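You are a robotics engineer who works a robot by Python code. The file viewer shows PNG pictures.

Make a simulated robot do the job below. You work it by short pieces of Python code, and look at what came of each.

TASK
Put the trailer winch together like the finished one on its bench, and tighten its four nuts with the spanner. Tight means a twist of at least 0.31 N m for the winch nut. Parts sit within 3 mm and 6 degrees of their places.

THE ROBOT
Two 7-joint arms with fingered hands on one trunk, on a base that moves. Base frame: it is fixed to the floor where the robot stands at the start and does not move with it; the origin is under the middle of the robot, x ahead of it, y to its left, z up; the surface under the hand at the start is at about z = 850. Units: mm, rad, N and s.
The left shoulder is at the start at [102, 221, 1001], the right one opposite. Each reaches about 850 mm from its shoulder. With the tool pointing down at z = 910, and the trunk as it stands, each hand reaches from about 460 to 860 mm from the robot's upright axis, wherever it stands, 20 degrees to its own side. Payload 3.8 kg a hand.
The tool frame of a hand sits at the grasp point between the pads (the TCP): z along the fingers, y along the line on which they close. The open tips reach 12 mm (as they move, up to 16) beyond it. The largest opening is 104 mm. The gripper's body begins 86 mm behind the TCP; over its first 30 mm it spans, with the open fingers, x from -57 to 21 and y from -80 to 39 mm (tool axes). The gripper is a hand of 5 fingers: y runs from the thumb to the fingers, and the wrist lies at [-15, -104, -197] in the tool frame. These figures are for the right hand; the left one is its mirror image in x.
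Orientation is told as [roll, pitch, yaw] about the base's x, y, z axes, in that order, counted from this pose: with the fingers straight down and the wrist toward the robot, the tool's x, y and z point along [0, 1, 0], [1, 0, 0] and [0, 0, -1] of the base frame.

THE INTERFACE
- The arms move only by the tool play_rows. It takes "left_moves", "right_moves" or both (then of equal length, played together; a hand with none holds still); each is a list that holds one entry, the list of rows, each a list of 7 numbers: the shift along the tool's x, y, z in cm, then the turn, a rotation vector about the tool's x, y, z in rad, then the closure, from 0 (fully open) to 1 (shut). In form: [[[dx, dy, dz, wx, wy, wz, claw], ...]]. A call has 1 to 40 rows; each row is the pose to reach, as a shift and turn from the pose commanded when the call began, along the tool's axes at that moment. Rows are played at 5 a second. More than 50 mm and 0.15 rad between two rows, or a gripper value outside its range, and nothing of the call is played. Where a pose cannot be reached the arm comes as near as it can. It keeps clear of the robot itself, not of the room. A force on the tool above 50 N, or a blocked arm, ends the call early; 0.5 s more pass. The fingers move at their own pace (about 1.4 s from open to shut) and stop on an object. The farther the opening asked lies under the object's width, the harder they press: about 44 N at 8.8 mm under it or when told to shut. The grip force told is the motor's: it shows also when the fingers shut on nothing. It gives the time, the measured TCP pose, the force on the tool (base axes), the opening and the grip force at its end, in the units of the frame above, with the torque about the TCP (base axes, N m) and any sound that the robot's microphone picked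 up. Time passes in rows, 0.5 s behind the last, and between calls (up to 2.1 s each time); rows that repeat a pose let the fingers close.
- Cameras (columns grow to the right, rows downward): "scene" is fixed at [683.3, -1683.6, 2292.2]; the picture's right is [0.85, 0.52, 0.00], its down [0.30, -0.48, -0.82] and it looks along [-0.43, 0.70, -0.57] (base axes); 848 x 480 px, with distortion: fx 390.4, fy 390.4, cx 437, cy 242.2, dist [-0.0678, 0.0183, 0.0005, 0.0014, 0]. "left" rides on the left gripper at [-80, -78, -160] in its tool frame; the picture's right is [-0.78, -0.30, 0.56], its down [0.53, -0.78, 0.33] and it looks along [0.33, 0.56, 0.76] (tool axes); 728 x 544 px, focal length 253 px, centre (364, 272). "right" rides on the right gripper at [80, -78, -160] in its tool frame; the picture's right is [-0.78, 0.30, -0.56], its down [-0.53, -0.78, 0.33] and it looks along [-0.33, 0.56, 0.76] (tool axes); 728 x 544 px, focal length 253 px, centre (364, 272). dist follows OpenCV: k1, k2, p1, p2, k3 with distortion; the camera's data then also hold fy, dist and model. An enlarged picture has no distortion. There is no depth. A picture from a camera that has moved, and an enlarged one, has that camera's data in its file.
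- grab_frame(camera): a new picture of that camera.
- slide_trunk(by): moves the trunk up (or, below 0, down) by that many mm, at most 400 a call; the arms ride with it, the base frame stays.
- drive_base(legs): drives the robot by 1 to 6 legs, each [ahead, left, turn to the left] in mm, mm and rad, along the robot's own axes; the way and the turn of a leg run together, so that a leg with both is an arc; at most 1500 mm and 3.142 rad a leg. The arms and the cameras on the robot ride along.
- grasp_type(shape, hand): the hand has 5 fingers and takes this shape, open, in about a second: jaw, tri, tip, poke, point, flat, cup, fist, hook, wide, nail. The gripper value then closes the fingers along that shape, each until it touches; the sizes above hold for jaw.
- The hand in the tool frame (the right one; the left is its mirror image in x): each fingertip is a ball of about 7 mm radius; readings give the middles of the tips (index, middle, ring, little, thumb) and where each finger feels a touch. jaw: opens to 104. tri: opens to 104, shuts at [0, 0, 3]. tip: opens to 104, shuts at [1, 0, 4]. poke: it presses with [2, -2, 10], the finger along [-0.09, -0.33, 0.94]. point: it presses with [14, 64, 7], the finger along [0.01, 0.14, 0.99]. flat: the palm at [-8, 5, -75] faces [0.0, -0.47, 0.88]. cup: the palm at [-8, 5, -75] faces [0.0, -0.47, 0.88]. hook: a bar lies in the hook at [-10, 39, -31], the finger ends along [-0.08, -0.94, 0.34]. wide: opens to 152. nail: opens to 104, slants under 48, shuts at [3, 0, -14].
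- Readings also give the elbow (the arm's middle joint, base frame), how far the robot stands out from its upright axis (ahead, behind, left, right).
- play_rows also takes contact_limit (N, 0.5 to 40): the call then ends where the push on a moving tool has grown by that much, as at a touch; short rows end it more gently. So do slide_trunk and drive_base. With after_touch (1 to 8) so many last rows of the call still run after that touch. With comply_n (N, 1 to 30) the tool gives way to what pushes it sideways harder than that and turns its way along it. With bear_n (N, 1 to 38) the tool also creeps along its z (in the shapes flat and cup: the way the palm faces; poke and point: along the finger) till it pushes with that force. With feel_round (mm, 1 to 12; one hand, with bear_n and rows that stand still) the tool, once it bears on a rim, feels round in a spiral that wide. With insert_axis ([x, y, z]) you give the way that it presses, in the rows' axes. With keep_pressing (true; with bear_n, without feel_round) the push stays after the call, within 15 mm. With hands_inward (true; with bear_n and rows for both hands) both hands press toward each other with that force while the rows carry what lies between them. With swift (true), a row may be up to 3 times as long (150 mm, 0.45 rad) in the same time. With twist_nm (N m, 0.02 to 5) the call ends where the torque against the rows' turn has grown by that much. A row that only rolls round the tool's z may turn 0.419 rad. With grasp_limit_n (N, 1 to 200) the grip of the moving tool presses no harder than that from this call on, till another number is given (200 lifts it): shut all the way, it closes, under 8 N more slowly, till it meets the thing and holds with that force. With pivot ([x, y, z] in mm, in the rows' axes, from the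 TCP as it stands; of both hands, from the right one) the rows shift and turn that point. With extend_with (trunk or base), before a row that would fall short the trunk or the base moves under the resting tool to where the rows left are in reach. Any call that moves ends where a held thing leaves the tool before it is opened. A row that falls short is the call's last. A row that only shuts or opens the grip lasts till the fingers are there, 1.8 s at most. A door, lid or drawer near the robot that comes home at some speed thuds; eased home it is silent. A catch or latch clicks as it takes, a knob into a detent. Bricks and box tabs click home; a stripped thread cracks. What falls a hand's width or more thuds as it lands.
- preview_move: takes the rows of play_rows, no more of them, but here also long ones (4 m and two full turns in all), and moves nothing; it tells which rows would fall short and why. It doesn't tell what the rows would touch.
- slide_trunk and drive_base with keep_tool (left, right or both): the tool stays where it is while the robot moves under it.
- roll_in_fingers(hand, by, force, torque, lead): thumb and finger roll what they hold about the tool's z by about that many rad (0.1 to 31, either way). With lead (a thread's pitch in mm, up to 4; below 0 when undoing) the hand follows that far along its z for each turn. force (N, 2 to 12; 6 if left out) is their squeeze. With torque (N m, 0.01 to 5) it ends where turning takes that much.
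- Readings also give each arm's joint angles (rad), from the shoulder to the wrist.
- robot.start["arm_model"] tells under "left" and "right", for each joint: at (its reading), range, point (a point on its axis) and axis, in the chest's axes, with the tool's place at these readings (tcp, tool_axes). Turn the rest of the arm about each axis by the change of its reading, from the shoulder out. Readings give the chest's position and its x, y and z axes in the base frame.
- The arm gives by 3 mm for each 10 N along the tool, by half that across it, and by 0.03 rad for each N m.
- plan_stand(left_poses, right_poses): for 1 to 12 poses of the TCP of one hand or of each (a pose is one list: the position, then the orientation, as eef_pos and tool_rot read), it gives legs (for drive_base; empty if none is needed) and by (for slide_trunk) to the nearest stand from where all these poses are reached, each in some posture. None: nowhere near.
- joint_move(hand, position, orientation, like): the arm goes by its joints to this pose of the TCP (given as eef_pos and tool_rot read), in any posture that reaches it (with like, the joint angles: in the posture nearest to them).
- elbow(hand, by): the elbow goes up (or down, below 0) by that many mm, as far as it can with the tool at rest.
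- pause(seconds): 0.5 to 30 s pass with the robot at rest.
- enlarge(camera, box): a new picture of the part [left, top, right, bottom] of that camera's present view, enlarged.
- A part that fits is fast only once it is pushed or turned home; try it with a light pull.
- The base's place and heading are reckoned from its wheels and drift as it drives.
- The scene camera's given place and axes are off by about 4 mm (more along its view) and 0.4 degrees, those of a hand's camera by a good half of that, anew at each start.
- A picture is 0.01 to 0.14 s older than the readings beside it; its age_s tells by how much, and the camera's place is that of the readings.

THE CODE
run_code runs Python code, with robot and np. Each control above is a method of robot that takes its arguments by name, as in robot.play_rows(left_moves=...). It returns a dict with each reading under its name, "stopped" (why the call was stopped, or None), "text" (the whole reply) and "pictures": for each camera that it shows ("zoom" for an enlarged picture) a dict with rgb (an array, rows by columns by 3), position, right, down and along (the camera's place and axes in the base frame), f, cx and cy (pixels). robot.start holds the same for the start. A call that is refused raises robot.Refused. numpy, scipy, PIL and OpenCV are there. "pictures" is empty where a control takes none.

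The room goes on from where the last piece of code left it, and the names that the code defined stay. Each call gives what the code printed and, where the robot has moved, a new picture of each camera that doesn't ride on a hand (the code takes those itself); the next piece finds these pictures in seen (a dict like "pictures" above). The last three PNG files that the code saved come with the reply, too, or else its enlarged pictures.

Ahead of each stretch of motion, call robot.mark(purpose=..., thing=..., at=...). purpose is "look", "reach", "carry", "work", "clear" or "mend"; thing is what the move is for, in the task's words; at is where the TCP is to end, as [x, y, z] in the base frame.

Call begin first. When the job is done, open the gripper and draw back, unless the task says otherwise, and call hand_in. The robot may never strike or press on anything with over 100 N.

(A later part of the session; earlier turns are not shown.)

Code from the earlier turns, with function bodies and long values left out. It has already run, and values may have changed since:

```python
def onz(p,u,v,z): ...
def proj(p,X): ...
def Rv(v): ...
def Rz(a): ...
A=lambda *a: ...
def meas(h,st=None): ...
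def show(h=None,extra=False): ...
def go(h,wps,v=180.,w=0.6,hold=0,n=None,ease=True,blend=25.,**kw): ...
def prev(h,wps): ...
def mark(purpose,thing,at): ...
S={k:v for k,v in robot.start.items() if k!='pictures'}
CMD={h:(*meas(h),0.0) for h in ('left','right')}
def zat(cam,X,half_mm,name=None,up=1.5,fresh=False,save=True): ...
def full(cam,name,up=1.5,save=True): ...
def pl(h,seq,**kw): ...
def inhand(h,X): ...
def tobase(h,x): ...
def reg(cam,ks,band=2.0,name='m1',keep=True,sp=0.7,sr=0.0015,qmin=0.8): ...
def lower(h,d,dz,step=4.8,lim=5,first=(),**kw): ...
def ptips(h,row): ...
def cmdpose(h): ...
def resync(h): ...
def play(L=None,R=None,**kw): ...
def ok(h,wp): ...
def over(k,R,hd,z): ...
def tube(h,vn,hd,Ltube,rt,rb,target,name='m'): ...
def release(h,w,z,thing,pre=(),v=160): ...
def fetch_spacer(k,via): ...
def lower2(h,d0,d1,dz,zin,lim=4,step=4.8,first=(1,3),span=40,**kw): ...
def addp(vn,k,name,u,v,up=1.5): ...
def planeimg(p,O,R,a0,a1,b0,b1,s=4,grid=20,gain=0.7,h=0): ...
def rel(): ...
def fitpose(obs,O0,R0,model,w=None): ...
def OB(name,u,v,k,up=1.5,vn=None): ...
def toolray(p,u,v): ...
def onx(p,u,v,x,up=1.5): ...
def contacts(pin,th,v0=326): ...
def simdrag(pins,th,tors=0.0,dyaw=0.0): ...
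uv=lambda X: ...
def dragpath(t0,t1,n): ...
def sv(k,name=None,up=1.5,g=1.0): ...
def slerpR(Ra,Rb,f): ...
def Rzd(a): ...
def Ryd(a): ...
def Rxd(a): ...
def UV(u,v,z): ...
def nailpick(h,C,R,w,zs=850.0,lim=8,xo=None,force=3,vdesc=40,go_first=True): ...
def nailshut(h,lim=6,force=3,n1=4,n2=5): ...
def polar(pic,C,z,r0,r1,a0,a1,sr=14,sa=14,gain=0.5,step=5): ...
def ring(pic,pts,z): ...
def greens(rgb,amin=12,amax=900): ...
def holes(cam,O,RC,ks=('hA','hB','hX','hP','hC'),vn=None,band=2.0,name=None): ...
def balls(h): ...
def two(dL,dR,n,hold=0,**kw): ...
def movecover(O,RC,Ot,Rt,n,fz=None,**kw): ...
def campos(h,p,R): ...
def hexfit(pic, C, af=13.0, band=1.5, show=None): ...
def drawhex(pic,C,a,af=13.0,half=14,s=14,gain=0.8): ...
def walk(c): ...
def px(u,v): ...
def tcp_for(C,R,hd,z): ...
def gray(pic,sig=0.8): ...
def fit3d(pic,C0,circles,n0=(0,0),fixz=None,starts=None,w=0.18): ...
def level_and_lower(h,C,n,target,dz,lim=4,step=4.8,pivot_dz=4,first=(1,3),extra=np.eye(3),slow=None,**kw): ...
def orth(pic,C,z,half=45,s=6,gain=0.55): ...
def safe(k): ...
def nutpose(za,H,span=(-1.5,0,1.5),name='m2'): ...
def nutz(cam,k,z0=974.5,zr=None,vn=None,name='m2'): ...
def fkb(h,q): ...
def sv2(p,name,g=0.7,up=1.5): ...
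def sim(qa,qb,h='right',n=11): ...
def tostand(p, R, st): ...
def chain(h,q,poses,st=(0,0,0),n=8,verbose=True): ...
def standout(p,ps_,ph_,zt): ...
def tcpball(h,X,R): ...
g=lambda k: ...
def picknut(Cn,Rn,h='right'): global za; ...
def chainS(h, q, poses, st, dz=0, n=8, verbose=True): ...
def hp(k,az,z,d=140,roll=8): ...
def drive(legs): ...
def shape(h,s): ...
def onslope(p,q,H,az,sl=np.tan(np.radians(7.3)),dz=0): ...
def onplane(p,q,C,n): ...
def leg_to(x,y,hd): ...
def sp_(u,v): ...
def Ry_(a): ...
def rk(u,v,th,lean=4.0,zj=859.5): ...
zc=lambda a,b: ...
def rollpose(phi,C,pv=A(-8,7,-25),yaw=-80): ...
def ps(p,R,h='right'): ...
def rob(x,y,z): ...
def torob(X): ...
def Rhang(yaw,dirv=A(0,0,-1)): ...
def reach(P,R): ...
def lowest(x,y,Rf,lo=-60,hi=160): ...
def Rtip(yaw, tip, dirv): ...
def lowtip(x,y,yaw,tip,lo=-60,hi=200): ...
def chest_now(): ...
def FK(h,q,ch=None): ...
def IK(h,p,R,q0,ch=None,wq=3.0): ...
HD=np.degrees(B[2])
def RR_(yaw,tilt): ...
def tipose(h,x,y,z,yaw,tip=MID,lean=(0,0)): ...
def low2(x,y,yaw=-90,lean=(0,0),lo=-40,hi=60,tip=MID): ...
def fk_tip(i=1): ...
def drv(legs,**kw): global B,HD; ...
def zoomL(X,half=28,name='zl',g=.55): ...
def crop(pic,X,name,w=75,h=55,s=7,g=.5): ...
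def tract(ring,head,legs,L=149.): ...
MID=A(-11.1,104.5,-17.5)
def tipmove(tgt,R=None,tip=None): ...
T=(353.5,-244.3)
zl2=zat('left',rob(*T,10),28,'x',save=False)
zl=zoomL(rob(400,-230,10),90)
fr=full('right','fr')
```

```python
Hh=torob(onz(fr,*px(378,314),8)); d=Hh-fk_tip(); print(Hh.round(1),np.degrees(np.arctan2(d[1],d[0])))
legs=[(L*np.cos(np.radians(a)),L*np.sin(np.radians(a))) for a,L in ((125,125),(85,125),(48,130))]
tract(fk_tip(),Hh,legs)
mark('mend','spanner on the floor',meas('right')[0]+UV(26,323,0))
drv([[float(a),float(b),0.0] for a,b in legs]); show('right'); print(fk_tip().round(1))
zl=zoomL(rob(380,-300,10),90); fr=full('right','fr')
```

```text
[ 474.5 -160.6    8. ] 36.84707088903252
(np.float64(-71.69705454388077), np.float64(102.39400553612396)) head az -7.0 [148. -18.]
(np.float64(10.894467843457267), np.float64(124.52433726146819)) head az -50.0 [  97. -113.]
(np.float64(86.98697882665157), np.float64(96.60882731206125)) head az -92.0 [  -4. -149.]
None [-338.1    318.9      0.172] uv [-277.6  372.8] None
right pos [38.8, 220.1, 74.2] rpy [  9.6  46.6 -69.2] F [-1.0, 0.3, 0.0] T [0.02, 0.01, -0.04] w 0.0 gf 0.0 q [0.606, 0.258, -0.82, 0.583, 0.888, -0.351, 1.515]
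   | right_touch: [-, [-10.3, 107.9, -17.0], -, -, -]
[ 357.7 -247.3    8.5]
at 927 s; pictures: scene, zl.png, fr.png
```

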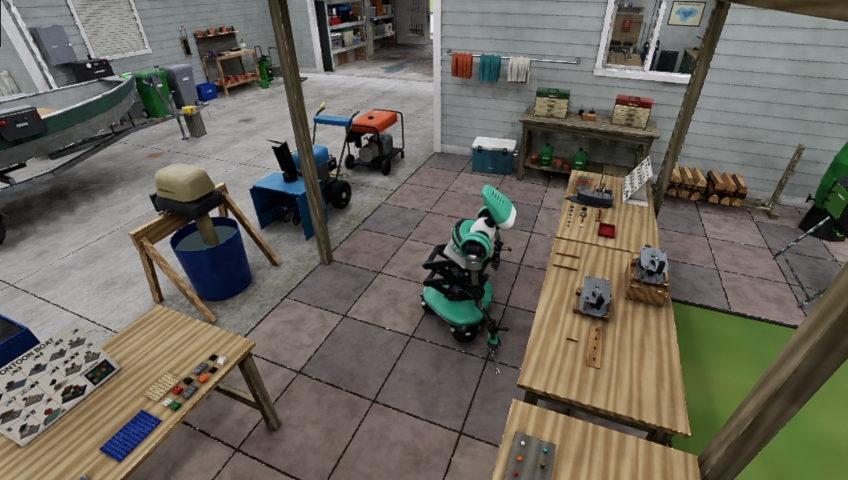

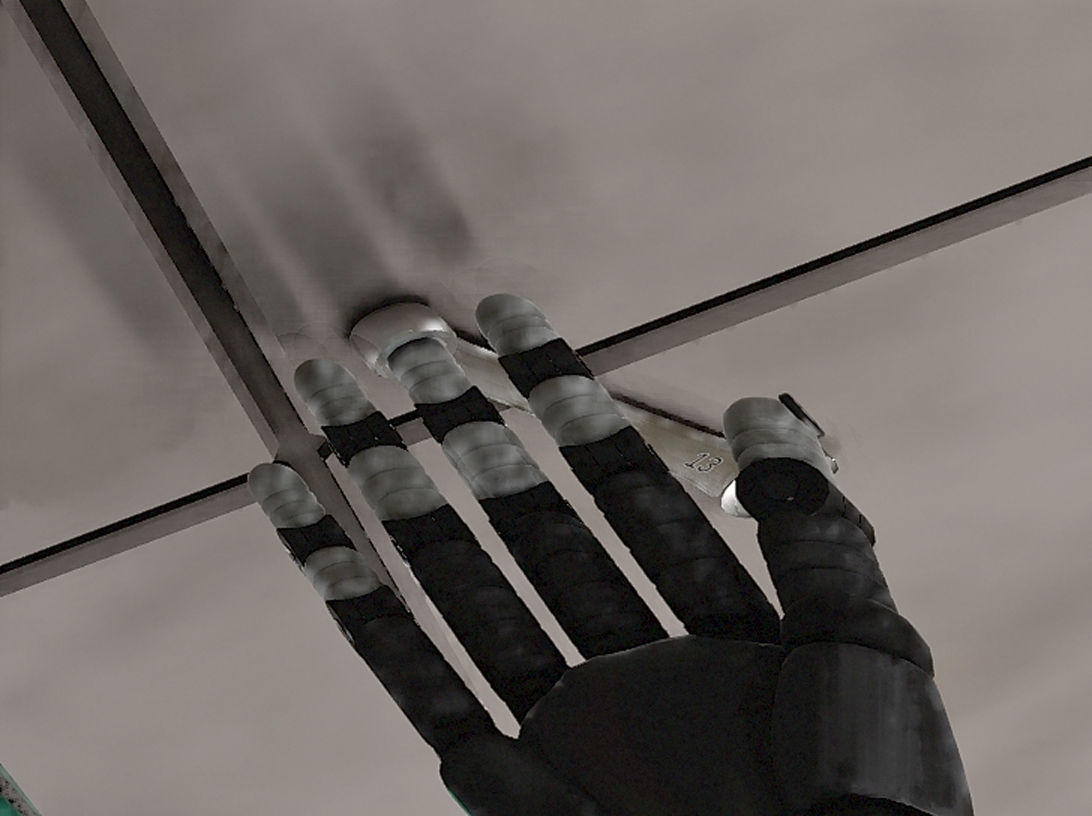

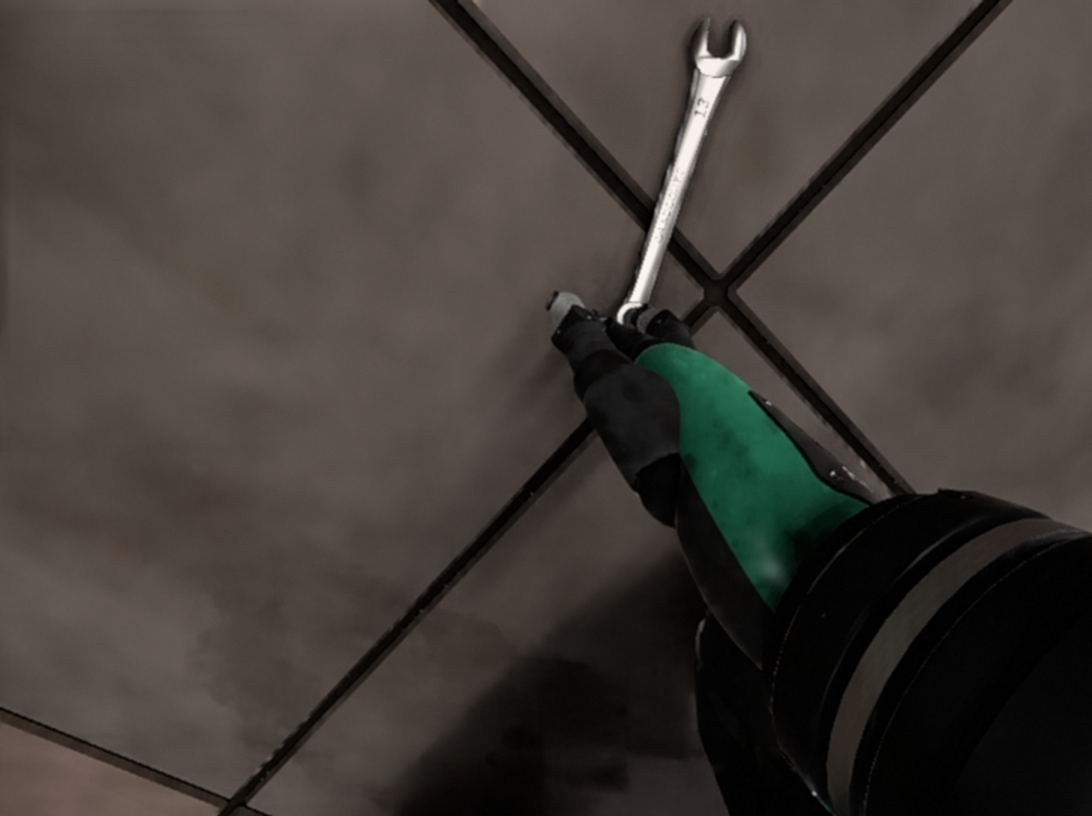

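```python
Hh=torob(onz(fr,*px(719,47),8)); d=Hh-fk_tip(); az=np.degrees(np.arctan2(d[1],d[0])); print(Hh.round(1),az)
da=az+88; L=149*np.radians(da)*1.15; a=az+90-da/2+12; print(L,a)
mark('mend','spanner on the floor',meas('right')[0]+UV(L*np.cos(np.radians(a)),L*np.sin(np.radians(a)),0))
drv([[float(L*np.cos(np.radians(a))),float(L*np.sin(np.radians(a))),0.0]]); show('right'); print(fk_tip().round(1))
fr=full('right','fr'); zs=zat('scene',rob(350,-300,60),200,'zs')
```

```text
[ 422.3 -390.8    8. ] -65.74667071126136
66.55128887381173 25.12666464436932
None [-282.9    358.1      0.173] uv [-216.4  401.8] None
right pos [93.3, 258.8, 74.4] rpy [  9.6  46.6 -69.2] F [-0.3, 0.1, -0.1] T [0.03, 0.02, -0.02] w 0.0 gf 0.0 q [0.606, 0.258, -0.82, 0.583, 0.887, -0.349, 1.515]
   | right_touch: [-, [-8.9, 104.9, -17.3], -, -, -]
[ 356.5 -246.2    8.8]
at 929 s; pictures: scene, fr.png, zs.png
```

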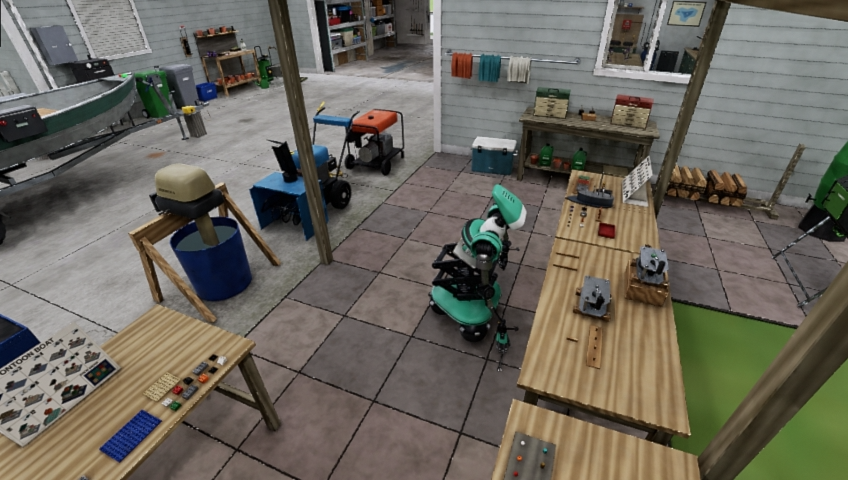

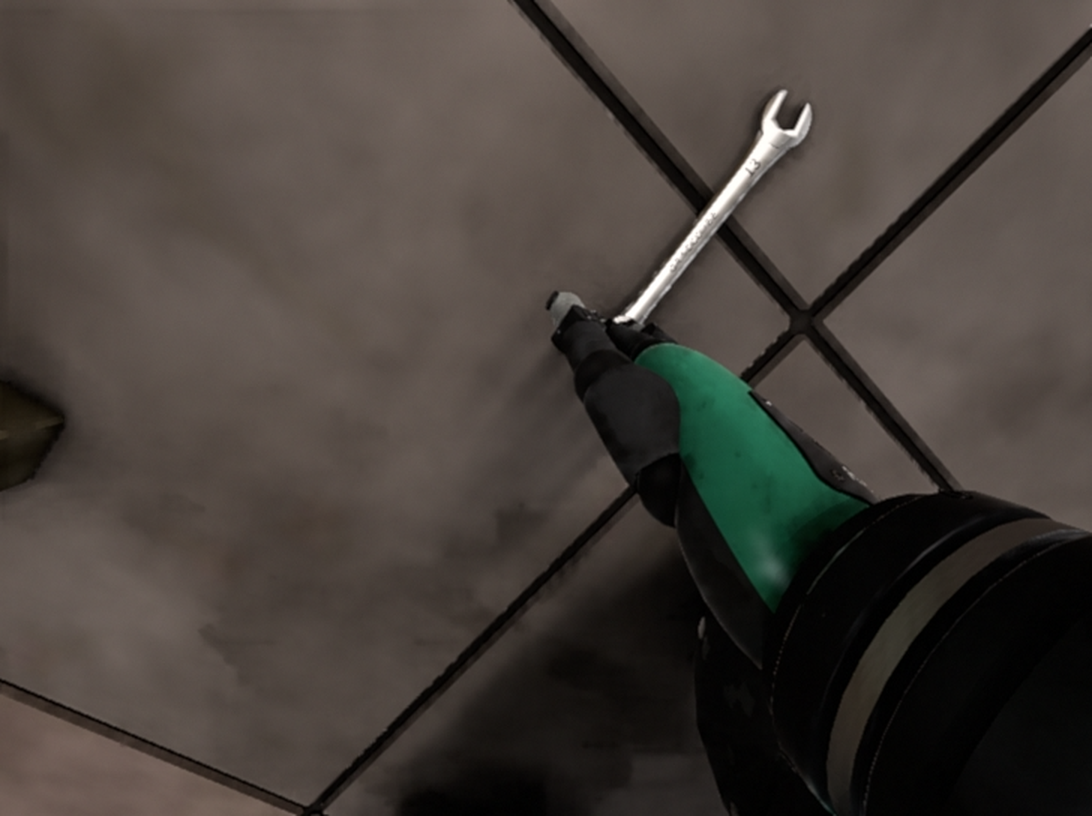

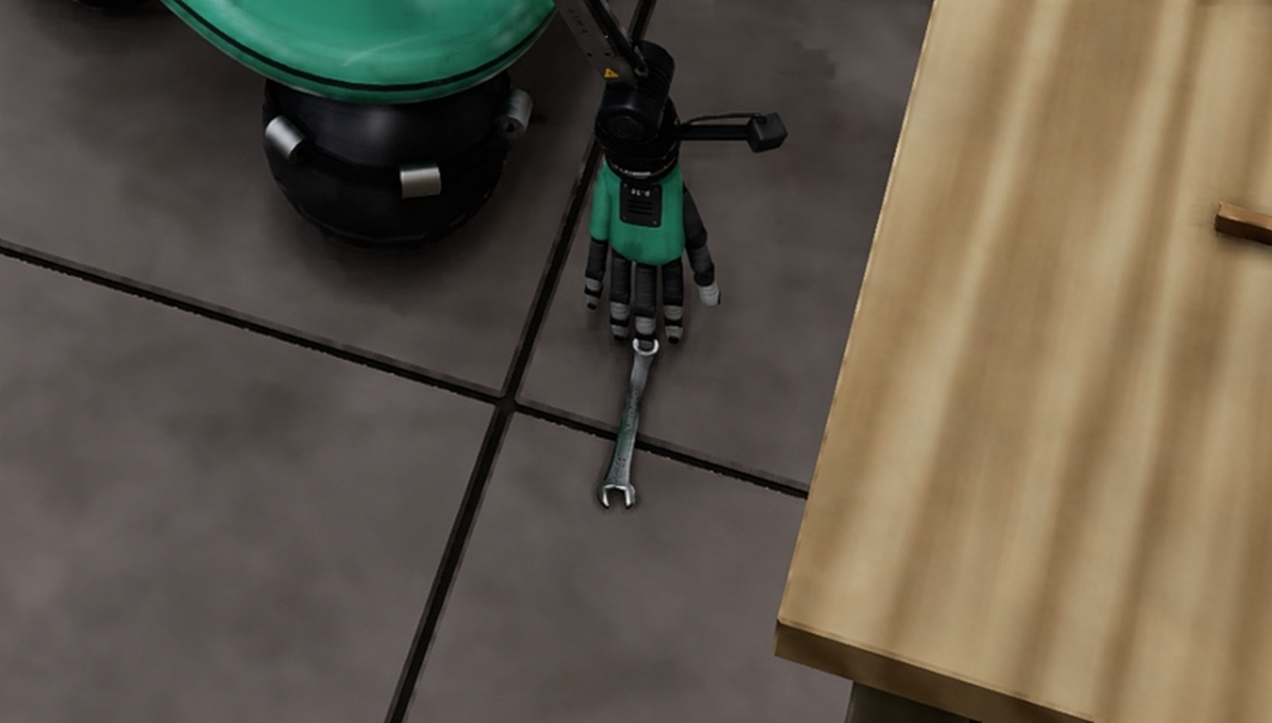

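```python
Hh=torob(onz(fr,*px(788,117),8)); d=Hh-fk_tip(); az=np.degrees(np.arctan2(d[1],d[0])); print(Hh.round(1),az)
pF,RF,_=CMD['right']; T0=torob(pF+RF@MID); print(T0)
axr=Rzd(HD)@A(np.cos(np.radians(az+90)),np.sin(np.radians(az+90)),0)
def hook(g,x,y,z,yaw=0):
    R=Rzd(yaw)@Rv(axr*np.radians(g))@RF; return (rob(x,y,z)-R@MID,R,0.0)
arc=[]
for g in (8,16,25,35,45,55,65,75,85,95,105):
    gs=min(g+4,90); z=9+158*np.sin(np.radians(gs))+max(0,g-55)*4.2
    y=T0[1]+250*np.sin(np.radians(min(g,80)))*0.85; x=T0[0]+g*0.55
    arc.append(hook(g,x,y,z))
print(prev('right',arc).split('\n')[0])
q=np.array(S['right_joint angles'])
for p,R,c in arc:
    q,e,ea=IK('right',p,R,q); pts=FK('right',q)[2]; print(q.round(2),round(e,1),'tip',torob(p+R@MID).round(),'wr',torob(pts[5]).round(),'el',torob(pts[3]).round())
```

```text
[ 367.9 -397.4    8. ] -85.69027343146331
[ 355.255 -247.054    8.807]
every row is in reach
[ 0.51  0.41 -0.8   0.91  1.   -0.47  1.5 ] 0.0 tip [ 360. -217.   42.] wr [ 326. -247.  314.] el [ 166. -316.  593.]
[ 0.48  0.45 -0.75  1.01  1.22 -0.54  1.32] 0.0 tip [ 364. -188.   63.] wr [ 333. -256.  329.] el [ 157. -329.  597.]
[ 0.45  0.45 -0.66  1.05  1.43 -0.65  1.13] 0.0 tip [ 369. -157.   86.] wr [ 341. -265.  338.] el [ 151. -332.  598.]
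[ 0.44  0.42 -0.57  1.02  1.61 -0.79  0.96] 0.0 tip [ 375. -125.  108.] wr [ 350. -275.  339.] el [ 151. -326.  596.]
[ 0.48  0.37 -0.5   0.92  1.75 -0.96  0.81] 0.0 tip [380. -97. 128.] wr [ 358. -284.  329.] el [ 161. -313.  591.]
[ 0.57  0.29 -0.45  0.69  1.86 -1.16  0.65] 0.0 tip [386. -73. 144.] wr [ 366. -292.  310.] el [ 189. -292.  588.]
[ 0.54  0.32 -0.42  0.8   1.95 -1.3   0.7 ] 0.0 tip [391. -54. 199.] wr [ 374. -299.  324.] el [ 178. -302.  589.]
[ 0.53  0.32 -0.38  0.82  2.04 -1.44  0.72] 0.0 tip [397. -42. 248.] wr [ 381. -305.  329.] el [ 179. -303.  590.]
[ 0.56  0.31 -0.35  0.76  2.12 -1.6   0.73] 0.0 tip [402. -38. 293.] wr [ 387. -311.  328.] el [ 187. -300.  589.]
[ 0.61  0.28 -0.33  0.67  2.2  -1.77  0.74] 0.0 tip [408. -38. 335.] wr [ 392. -313.  322.] el [ 201. -292.  590.]
[ 0.66  0.24 -0.3   0.58  2.28 -1.91  0.77] 0.0 tip [413. -38. 377.] wr [ 397. -306.  317.] el [ 215. -282.  590.]
at 929 s; pictures: scene
```

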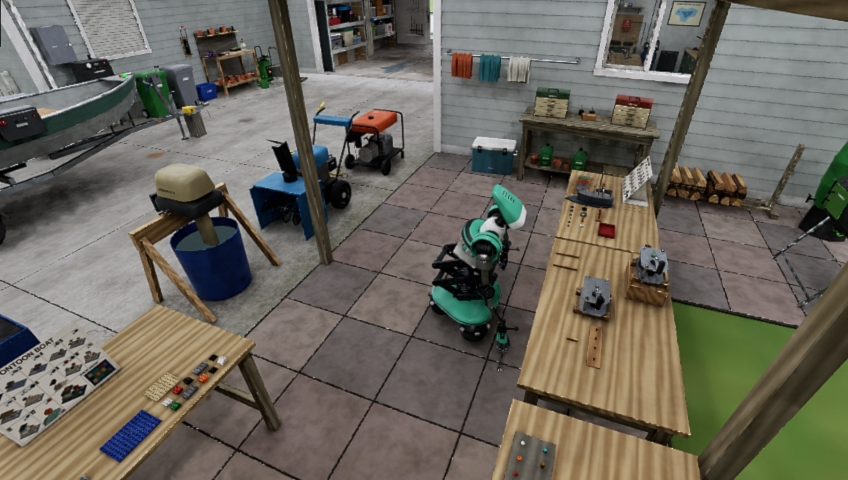

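```python
mark('mend','spanner from the floor',hook(45,380,-97,128)[0])
pl('right',[(pF-A(0,0,0.5*k),RF,0.0) for k in range(1,7)],contact_limit=8); show('right'); print(fk_tip().round(1))
zl=zat('left',rob(356,-247,10),28,'x',save=False); crop(zl,rob(356,-247,14),'zc1')
def arcp(g):
    z=9+158*np.sin(np.radians(min(g+min(g*.4,3),90)))+max(0,g-60)*4.6
    y=T0[1]+250*np.sin(np.radians(min(g,80)))*0.85; x=T0[0]+g*0.5
    return hook(g,x,y,z)
gs=[0,0.7,2,4,6.5,9.5,13,16.5,20,24,28,32,36,39.5,42.5,44.3,45]
pl('right',[arcp(g) for g in gs]); show('right'); print(fk_tip().round(1))
X=tobase('right',MID); zl=zoomL(X-A(0,0,40),110); zs=zat('scene',X-A(0,0,40),200,'zs')
```

```text
STOPPED: stopped in row 6 (right hand): the force on the tool changed by as much as was asked; the commanded pose now lies on the row's line, as far along as the tool got
right pos [97.8, 257.1, 68.3] rpy [  8.8  43.9 -70. ] F [-4.8, 3.7, 27.3] T [-2.16, -0.03, -0.42] w 0.0 gf 0.1 q [0.642, 0.213, -0.833, 0.496, 0.805, -0.333, 1.59]
   | right_touch: [-, [-16.0, 107.5, -14.9], -, -, -]
   | right joints allow a turn about the tool's z of: [0.349, -0.175]
   | stopped in row 6 (right hand): the force on the tool changed by as much as was asked; the commanded pose now lies on the row's line, as far along as the tool got
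[ 357.6 -248.2    6.8]
right pos [105.6, 342.1, 232.9] rpy [117.3  85.   36.6] F [1.0, 0.3, -0.7] T [0.04, 0.07, 0.02] w 0.0 gf 0.0 q [0.48, 0.375, -0.524, 0.913, 1.777, -0.951, 0.792]
   | right joints allow a turn about the tool's z of: [0.698, -0.873]
[376.5 -94.8 128.8]
at 935 s; pictures: scene, zc1.png, zl.png, zs.png
```

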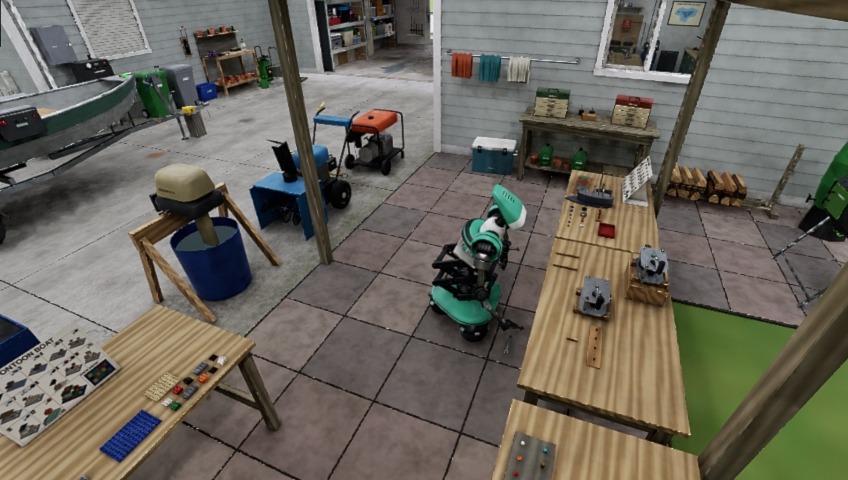

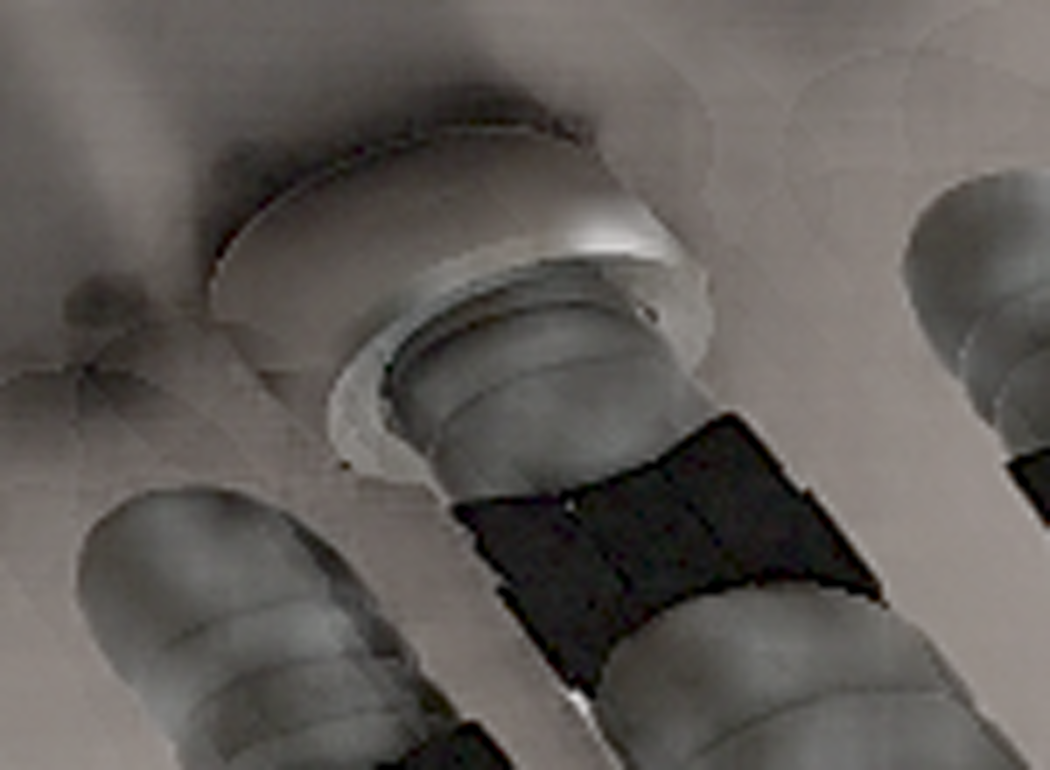

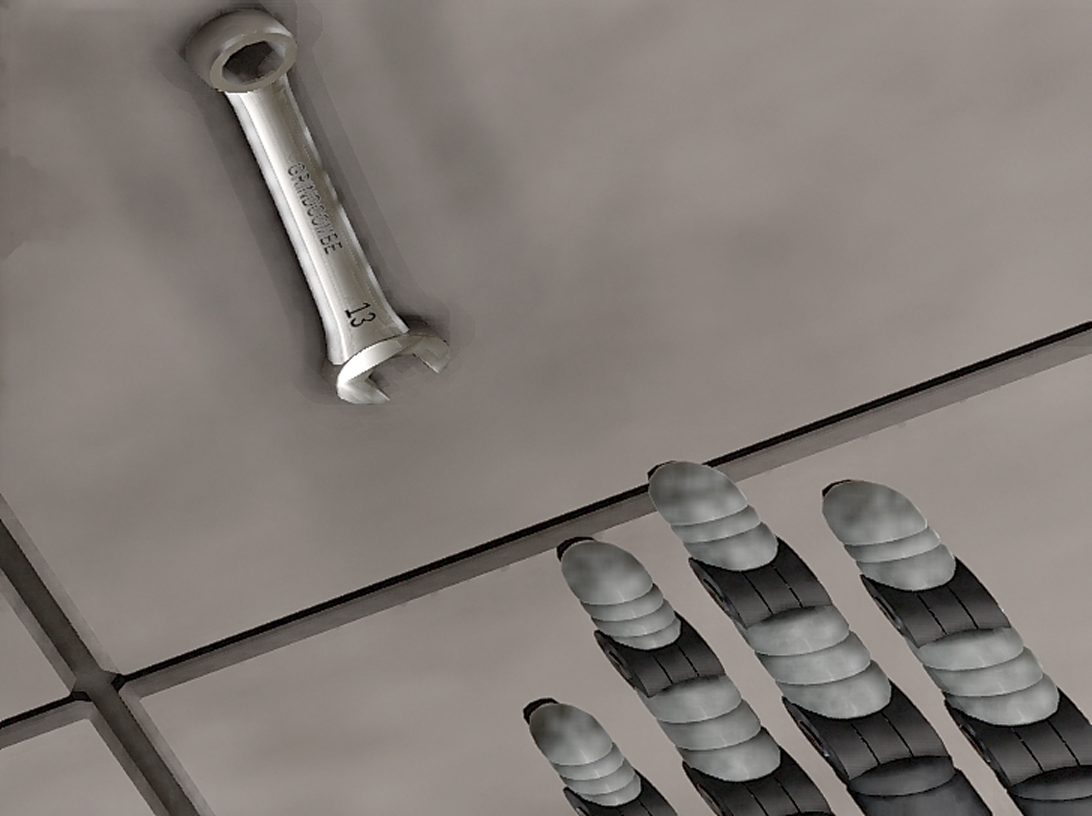

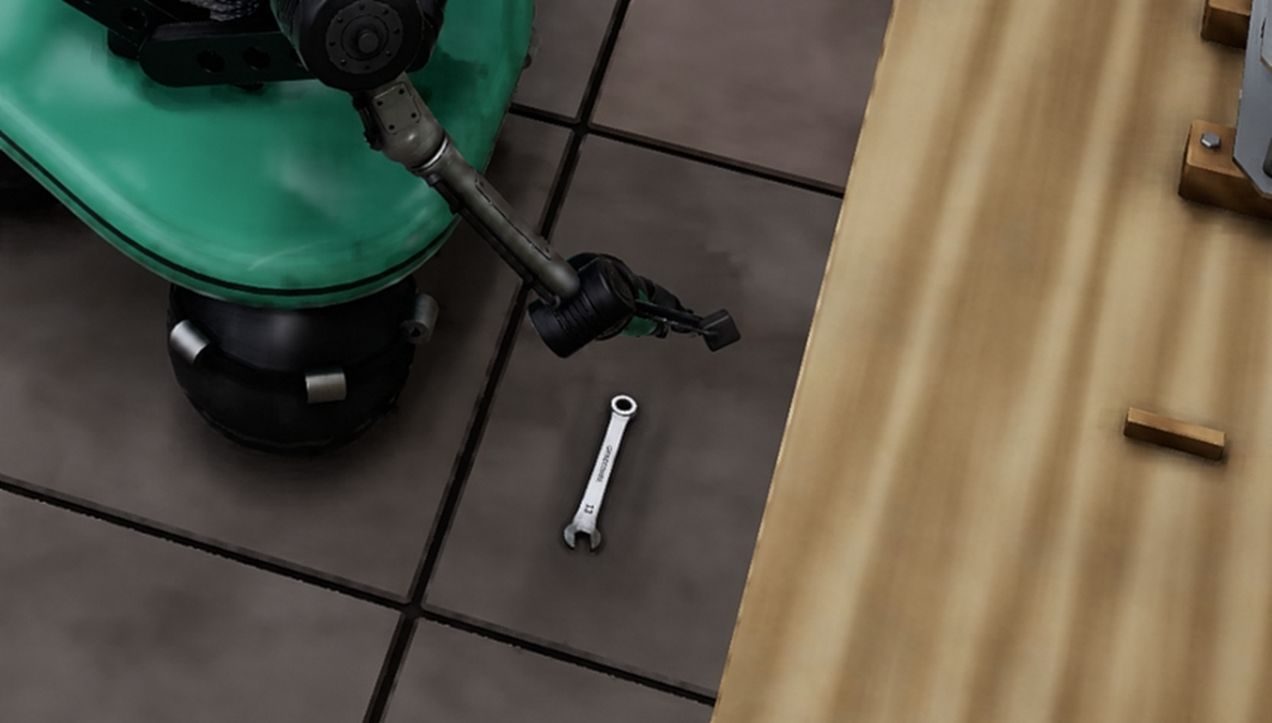

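```python
fr=full('right','fr')
Rw=onz(zs,*px(624,404),9); Hw=onz(zs,*px(583,535),7); print('scene',torob(Rw).round(1),torob(Hw).round(1))
Rl=onz(zl,*px(253,62),9); Hl=onz(zl,*px(398,368),7); print('left',torob(Rl).round(1),torob(Hl).round(1))
```

```text
scene [377.  -66.5   9. ] [ 376.5 -217.4    7. ]
left [376.8 -78.9   9. ] [ 376.6 -228.1    7. ]
at 935 s; pictures: fr.png
```

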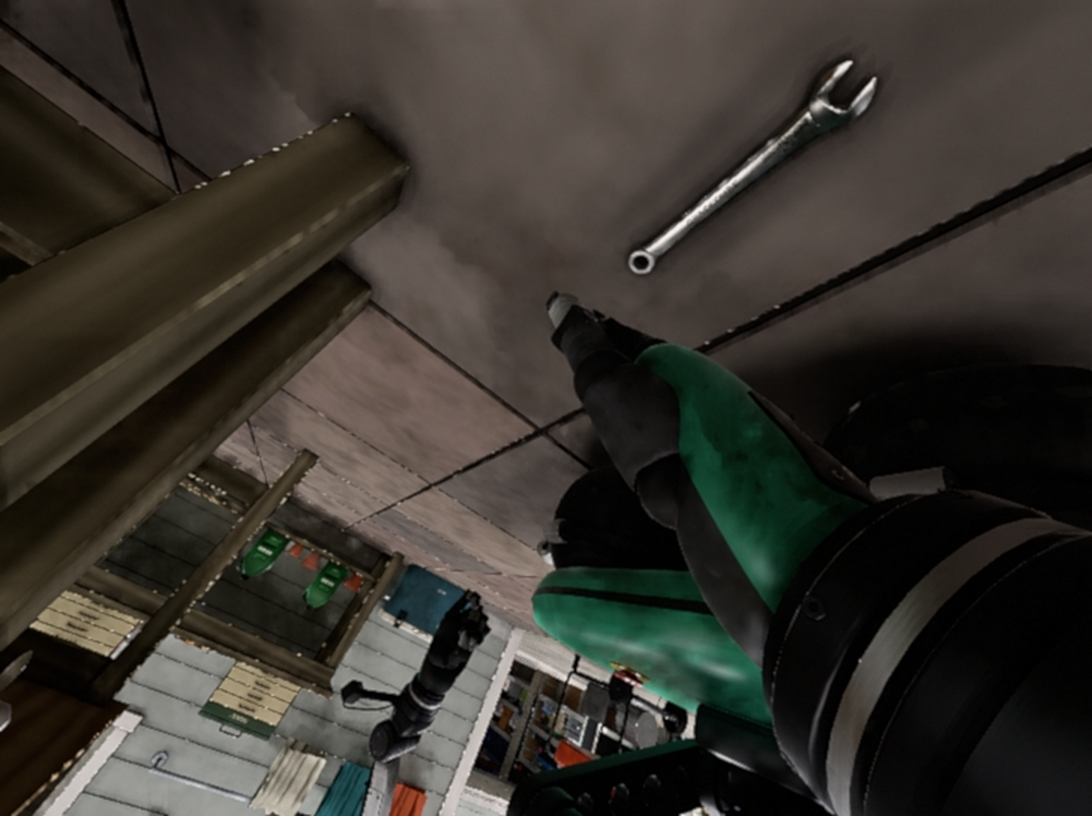

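```python
Rw=onz(fr,*px(642,262),9); print('right',torob(Rw).round(1)); Rw=(Rw+Rl)/2
w=[hook(22,362,-165,85),(rob(353,-243,28)-RF@MID,RF,0.0)]
mark('mend','spanner on the floor',Rw+A(0,0,90))
if ok('right',w):
    go('right',w,v=160); t=torob(Rw); drv([[float(t[0]-354),float(t[1]+247),0.0]]); print(fk_tip().round(1),torob(Rw).round(1))
    zl=zoomL(Rw+A(0,0,10)); fr=full('right','fr')
    ft=np.array(S['right_fingertips'])
    for i in range(4): print(i,((proj(zl,tobase('right',ft[i]))+.5)*1.5).round())
```

```text
right [374.3 -74.6   9. ]
None [-291.7    531.6      0.172] uv [-195.   574.2] None
[ 353.2 -242.2   29. ] [ 354.6 -248.8    9. ]
0 [686. 428.]
1 [562. 427.]
2 [497. 487.]
3 [451. 600.]
at 939 s; pictures: scene, zl.png, fr.png
```

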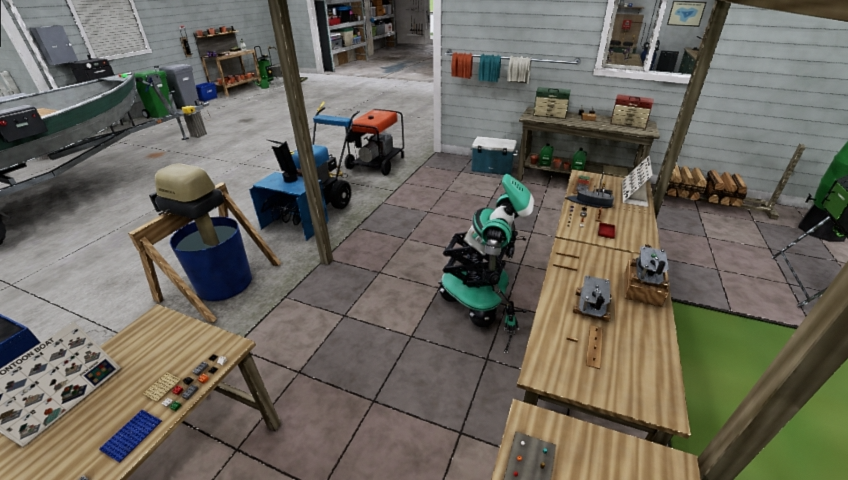

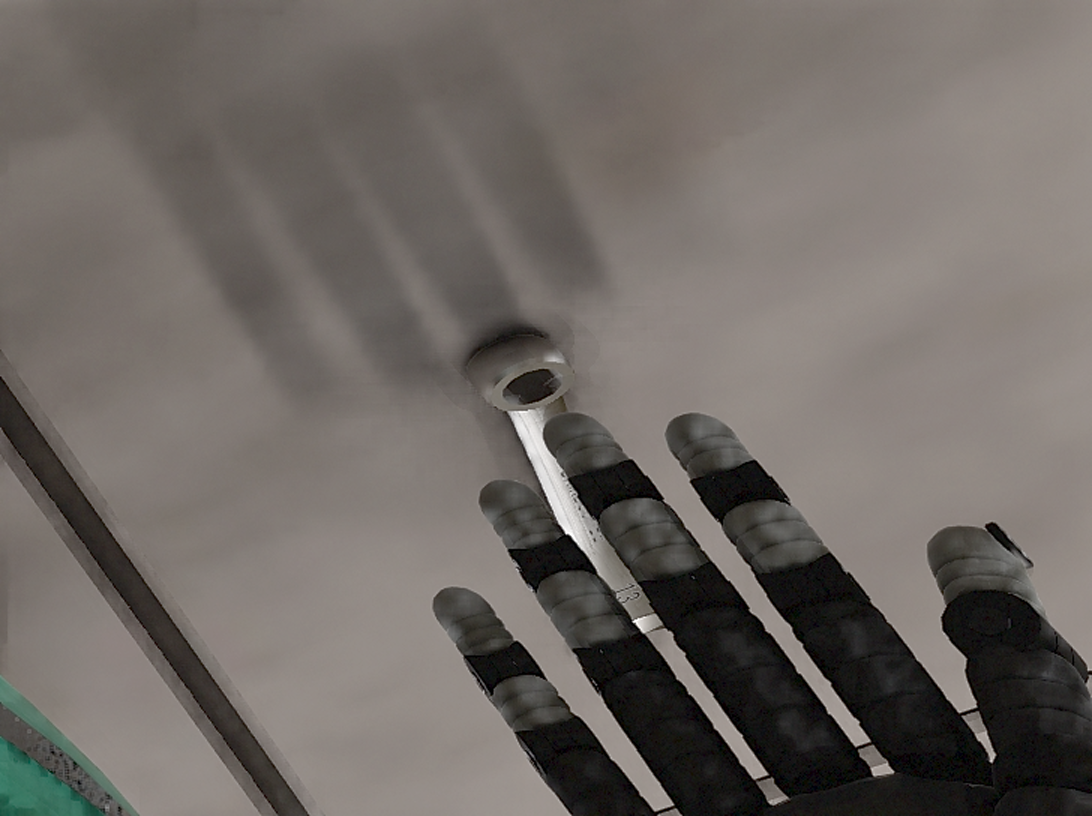

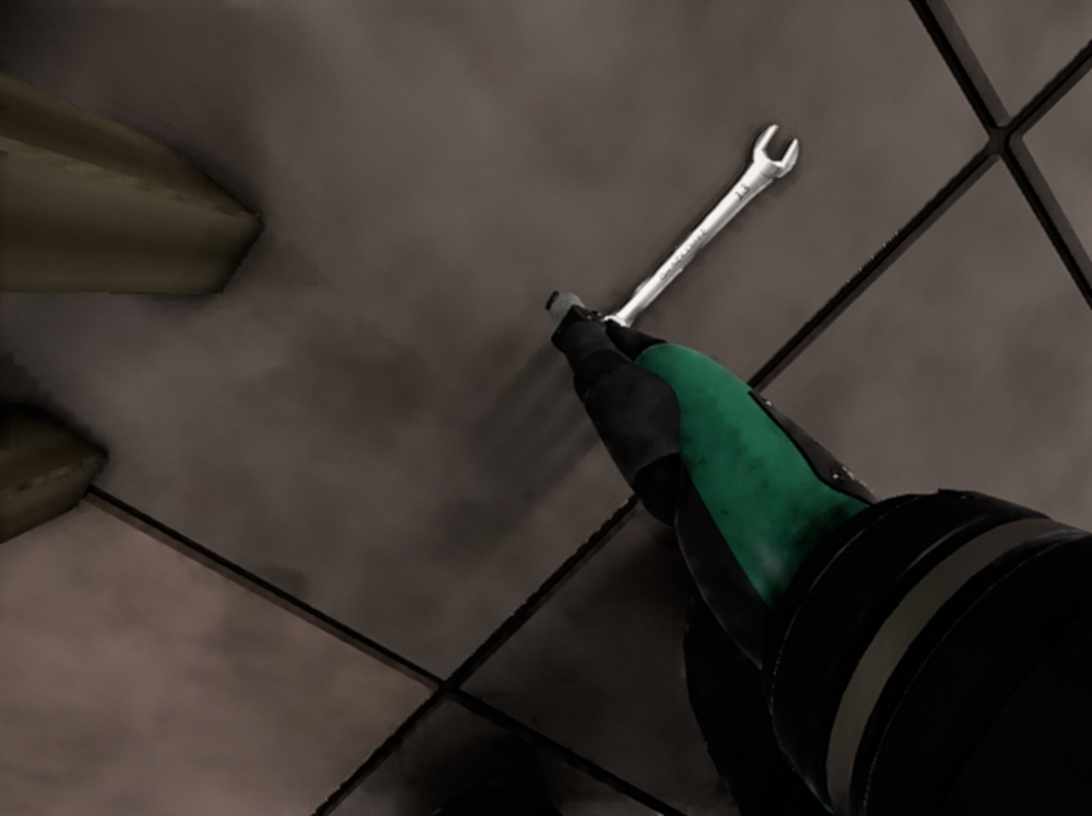

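```python
E=torob(onz(zl,*px(532-9,386-15),9.0)); Hh=torob(onz(fr,*px(777,152),8)); print(E.round(1),Hh.round(1)); az=np.degrees(np.arctan2(*(Hh-E)[1::-1])); print(az)
axr=Rzd(HD)@A(np.cos(np.radians(az+90)),np.sin(np.radians(az+90)),0)
RF=CMD['right'][1]
def arc2(T0):
    out=[]
    for g,gs,ex in ((0,1.5,0),(0,5,0),(4,11,0),(13,21,0),(25,33,0),(38,46,0),(51,59,0),(62,70,0),(73,79,42),(84,86,90),(94,90,138),(101,90,172),(105,90,190),(106,90,194),(106,90,194)):
        z=8.5+158*np.sin(np.radians(gs))+ex; y=T0[1]+158*(1-np.cos(np.radians(gs)))*(1 if gs<=70 else 1)+55*min(g,62)/62-(0 if gs<=70 else 0.35*158*(np.cos(np.radians(70))-np.cos(np.radians(gs))))
        out.append(hook(g,T0[0]+0.25*g,y,z))
    return out
a2=arc2(E); print(prev('right',[(rob(E[0],E[1],9)-RF@MID,RF,0.0)]+a2).split('\n')[0])
q=np.array(S['right_joint angles'])
for p,R,c in a2:
    q,e,ea=IK('right',p,R,q); pts=FK('right',q)[2]; print(q.round(2),round(e,1),'tip',torob(p+R@MID).round(),'wr',torob(pts[5]).round())
T=(E[0]-1.0,E[1]+4.5)
pl('right',[tipmove((*T,22)),tipmove((*T,18)),tipmove((*T,17))])
pl('right',[tipmove((*T,17-1.0*k)) for k in range(1,10)],contact_limit=3); show('right'); print(fk_tip().round(1),'cmd',torob(CMD['right'][0]+CMD['right'][1]@MID).round(1))
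zl2=zat('left',rob(*T,10),28,'x',save=False); f2=crop(zl2,rob(*T,12),'zc2')
```

```text
[ 356.  -248.2    9. ] [ 351.4 -391.5    8. ]
-91.8341998855468
every row is in reach
[ 0.59  0.27 -0.8   0.62  0.83 -0.37  1.56] 0.1 tip [ 356. -248.   13.] wr [ 320. -239.  286.]
[ 0.54  0.31 -0.78  0.74  0.74 -0.42  1.66] 0.0 tip [ 356. -248.   22.] wr [ 320. -239.  295.]
[ 0.49  0.4  -0.78  0.9   0.85 -0.45  1.6 ] 0.0 tip [ 357. -242.   39.] wr [ 321. -252.  312.]
[ 0.43  0.5  -0.71  1.05  1.17 -0.51  1.35] 0.0 tip [ 359. -226.   65.] wr [ 322. -279.  333.]
[ 0.35  0.51 -0.56  1.11  1.5  -0.66  1.01] 0.0 tip [ 362. -201.   95.] wr [ 323. -308.  345.]
[ 0.34  0.47 -0.43  1.06  1.72 -0.87  0.77] 0.0 tip [ 366. -166.  122.] wr [ 324. -327.  342.]
[ 0.4   0.39 -0.37  0.88  1.88 -1.09  0.59] 0.0 tip [ 369. -126.  144.] wr [ 326. -333.  322.]
[ 0.56  0.27 -0.34  0.54  1.95 -1.31  0.41] 0.1 tip [372. -89. 157.] wr [ 328. -326.  292.]
[ 0.57  0.27 -0.31  0.52  2.02 -1.5   0.41] 0.0 tip [374. -74. 206.] wr [ 330. -332.  293.]
[ 0.58  0.26 -0.28  0.5   2.09 -1.67  0.42] 0.0 tip [377. -61. 256.] wr [ 332. -331.  292.]
[ 0.57  0.25 -0.26  0.52  2.16 -1.81  0.47] 0.0 tip [380. -54. 304.] wr [ 335. -326.  293.]
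[ 0.57  0.24 -0.24  0.53  2.21 -1.9   0.51] 0.0 tip [381. -54. 338.] wr [ 337. -322.  294.]
[ 0.57  0.23 -0.23  0.53  2.24 -1.96  0.53] 0.0 tip [382. -54. 356.] wr [ 338. -319.  293.]
[ 0.58  0.22 -0.22  0.52  2.25 -1.97  0.53] 0.0 tip [383. -54. 360.] wr [ 338. -318.  292.]
[ 0.58  0.22 -0.22  0.52  2.25 -1.97  0.53] 0.0 tip [383. -54. 360.] wr [ 338. -318.  292.]
right pos [83.2, 435.2, 73.9] rpy [  9.3  46.6 -69.4] F [0.2, 0.5, 0.0] T [-0.04, -0.01, -0.02] w 0.0 gf 0.1 q [0.609, 0.241, -0.812, 0.564, 0.873, -0.349, 1.52]
   | right_touch: [-, [-8.6, 113.9, -27.9], -, -, -]
   | right joints allow a turn about the tool's z of: [0.349, -0.175]
[ 356.4 -256.3   11.1] cmd [ 355.  -243.7    8. ]
at 942 s; pictures: scene, zc2.png
```

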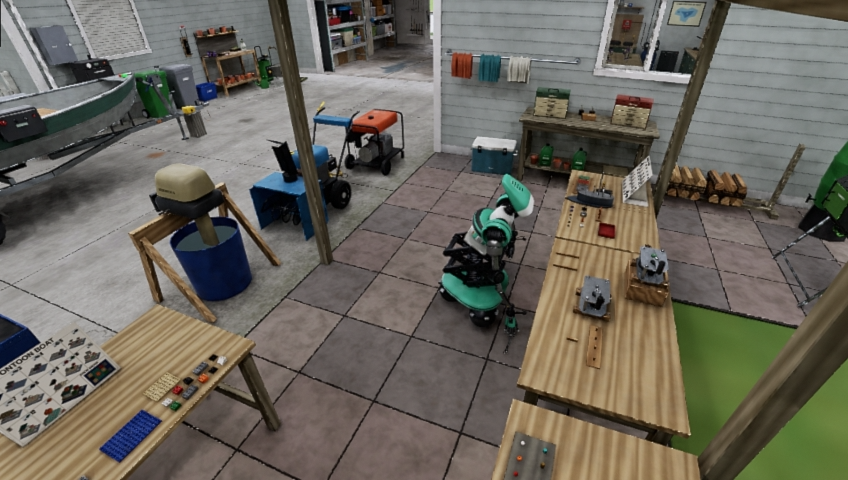

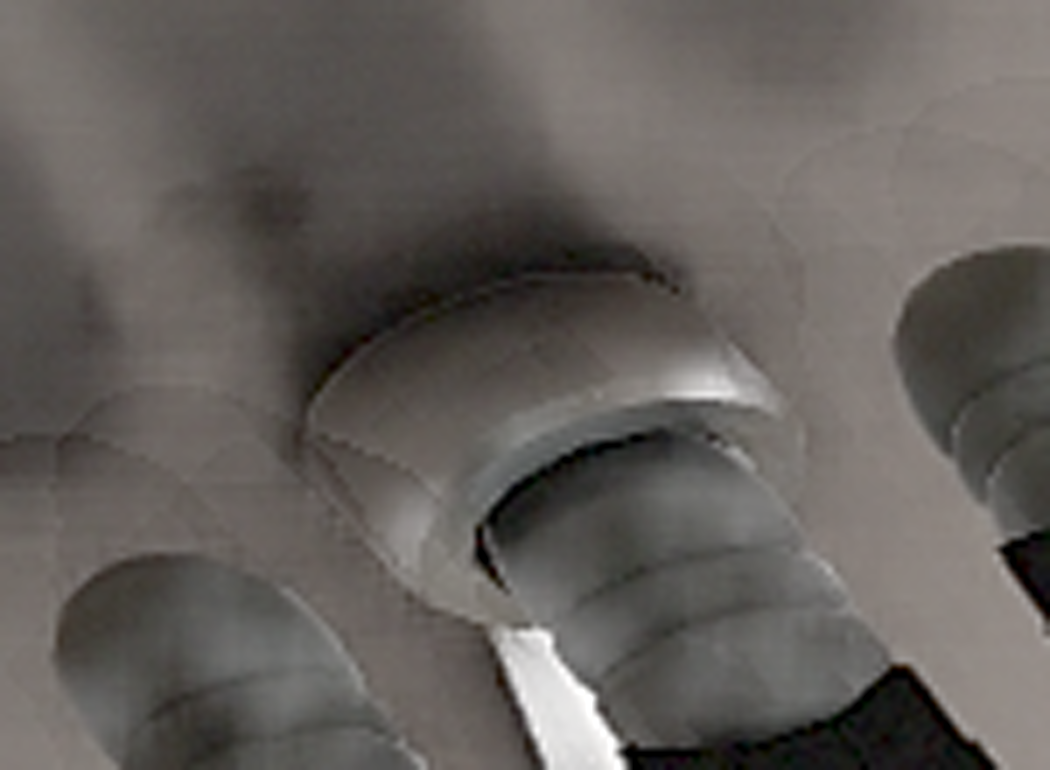

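```python
print(S['right_fingertips'][1],torob(tobase('right',S['right_touch'][1])).round(1))
T=(355.5,-251)
pl('right',[tipmove((355.2,-246.5,8.6)),tipmove((355.4,-249.5,9.2)),tipmove((*T,9.4)),tipmove((*T,9.4))]); show('right'); print(fk_tip().round(1),S['right_fingertips'][1])
zl2=zat('left',rob(*T,10),28,'x',save=False); f2=crop(zl2,rob(*T,12),'zc1')
pl('right',[tipmove((*T,9.4-0.5*k)) for k in range(1,8)],contact_limit=8); show('right'); print(fk_tip().round(1),S['right_fingertips'][1],'cmd',torob(CMD['right'][0]+CMD['right'][1]@MID).round(1))
zl2=zat('left',rob(*T,10),28,'x',save=False); f2=crop(zl2,rob(*T,12),'zc2')
```

```text
[-10.2, 111.7, -28.7] [ 358.2 -257.1    9.1]
right pos [84.6, 426.4, 75.1] rpy [  9.4  46.4 -69.4] F [-0.1, 0.5, 2.0] T [-0.16, -0.02, 0.0] w 0.0 gf 0.0 q [0.606, 0.257, -0.808, 0.576, 0.876, -0.354, 1.515]
   | right_touch: [-, [-9.4, 107.8, -19.0], -, -, -]
   | right joints allow a turn about the tool's z of: [0.349, -0.175]
[ 355.4 -255.3   10.1] [-10.6, 106.5, -19.5]
STOPPED: stopped in row 7 (right hand): the force on the tool changed by as much as was asked; the commanded pose now lies on the row's line, as far along as the tool got
right pos [88.3, 426.6, 68.5] rpy [  8.4  44.1 -70.6] F [-4.2, 2.4, 22.5] T [-1.79, 0.03, -0.33] w 0.0 gf 0.0 q [0.646, 0.208, -0.82, 0.482, 0.817, -0.335, 1.569]
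   | right_touch: [-, [-14.0, 108.3, -16.2], -, -, -]
   | right joints allow a turn about the tool's z of: [0.349, -0.175]
   | stopped in row 7 (right hand): the force on the tool changed by as much as was asked; the commanded pose now lies on the row's line, as far along as the tool got
[ 356.5 -255.     7.1] [-11.8, 104.0, -17.2] cmd [ 355.4 -250.8    5.6]
at 946 s; pictures: scene, zc1.png, zc2.png
```

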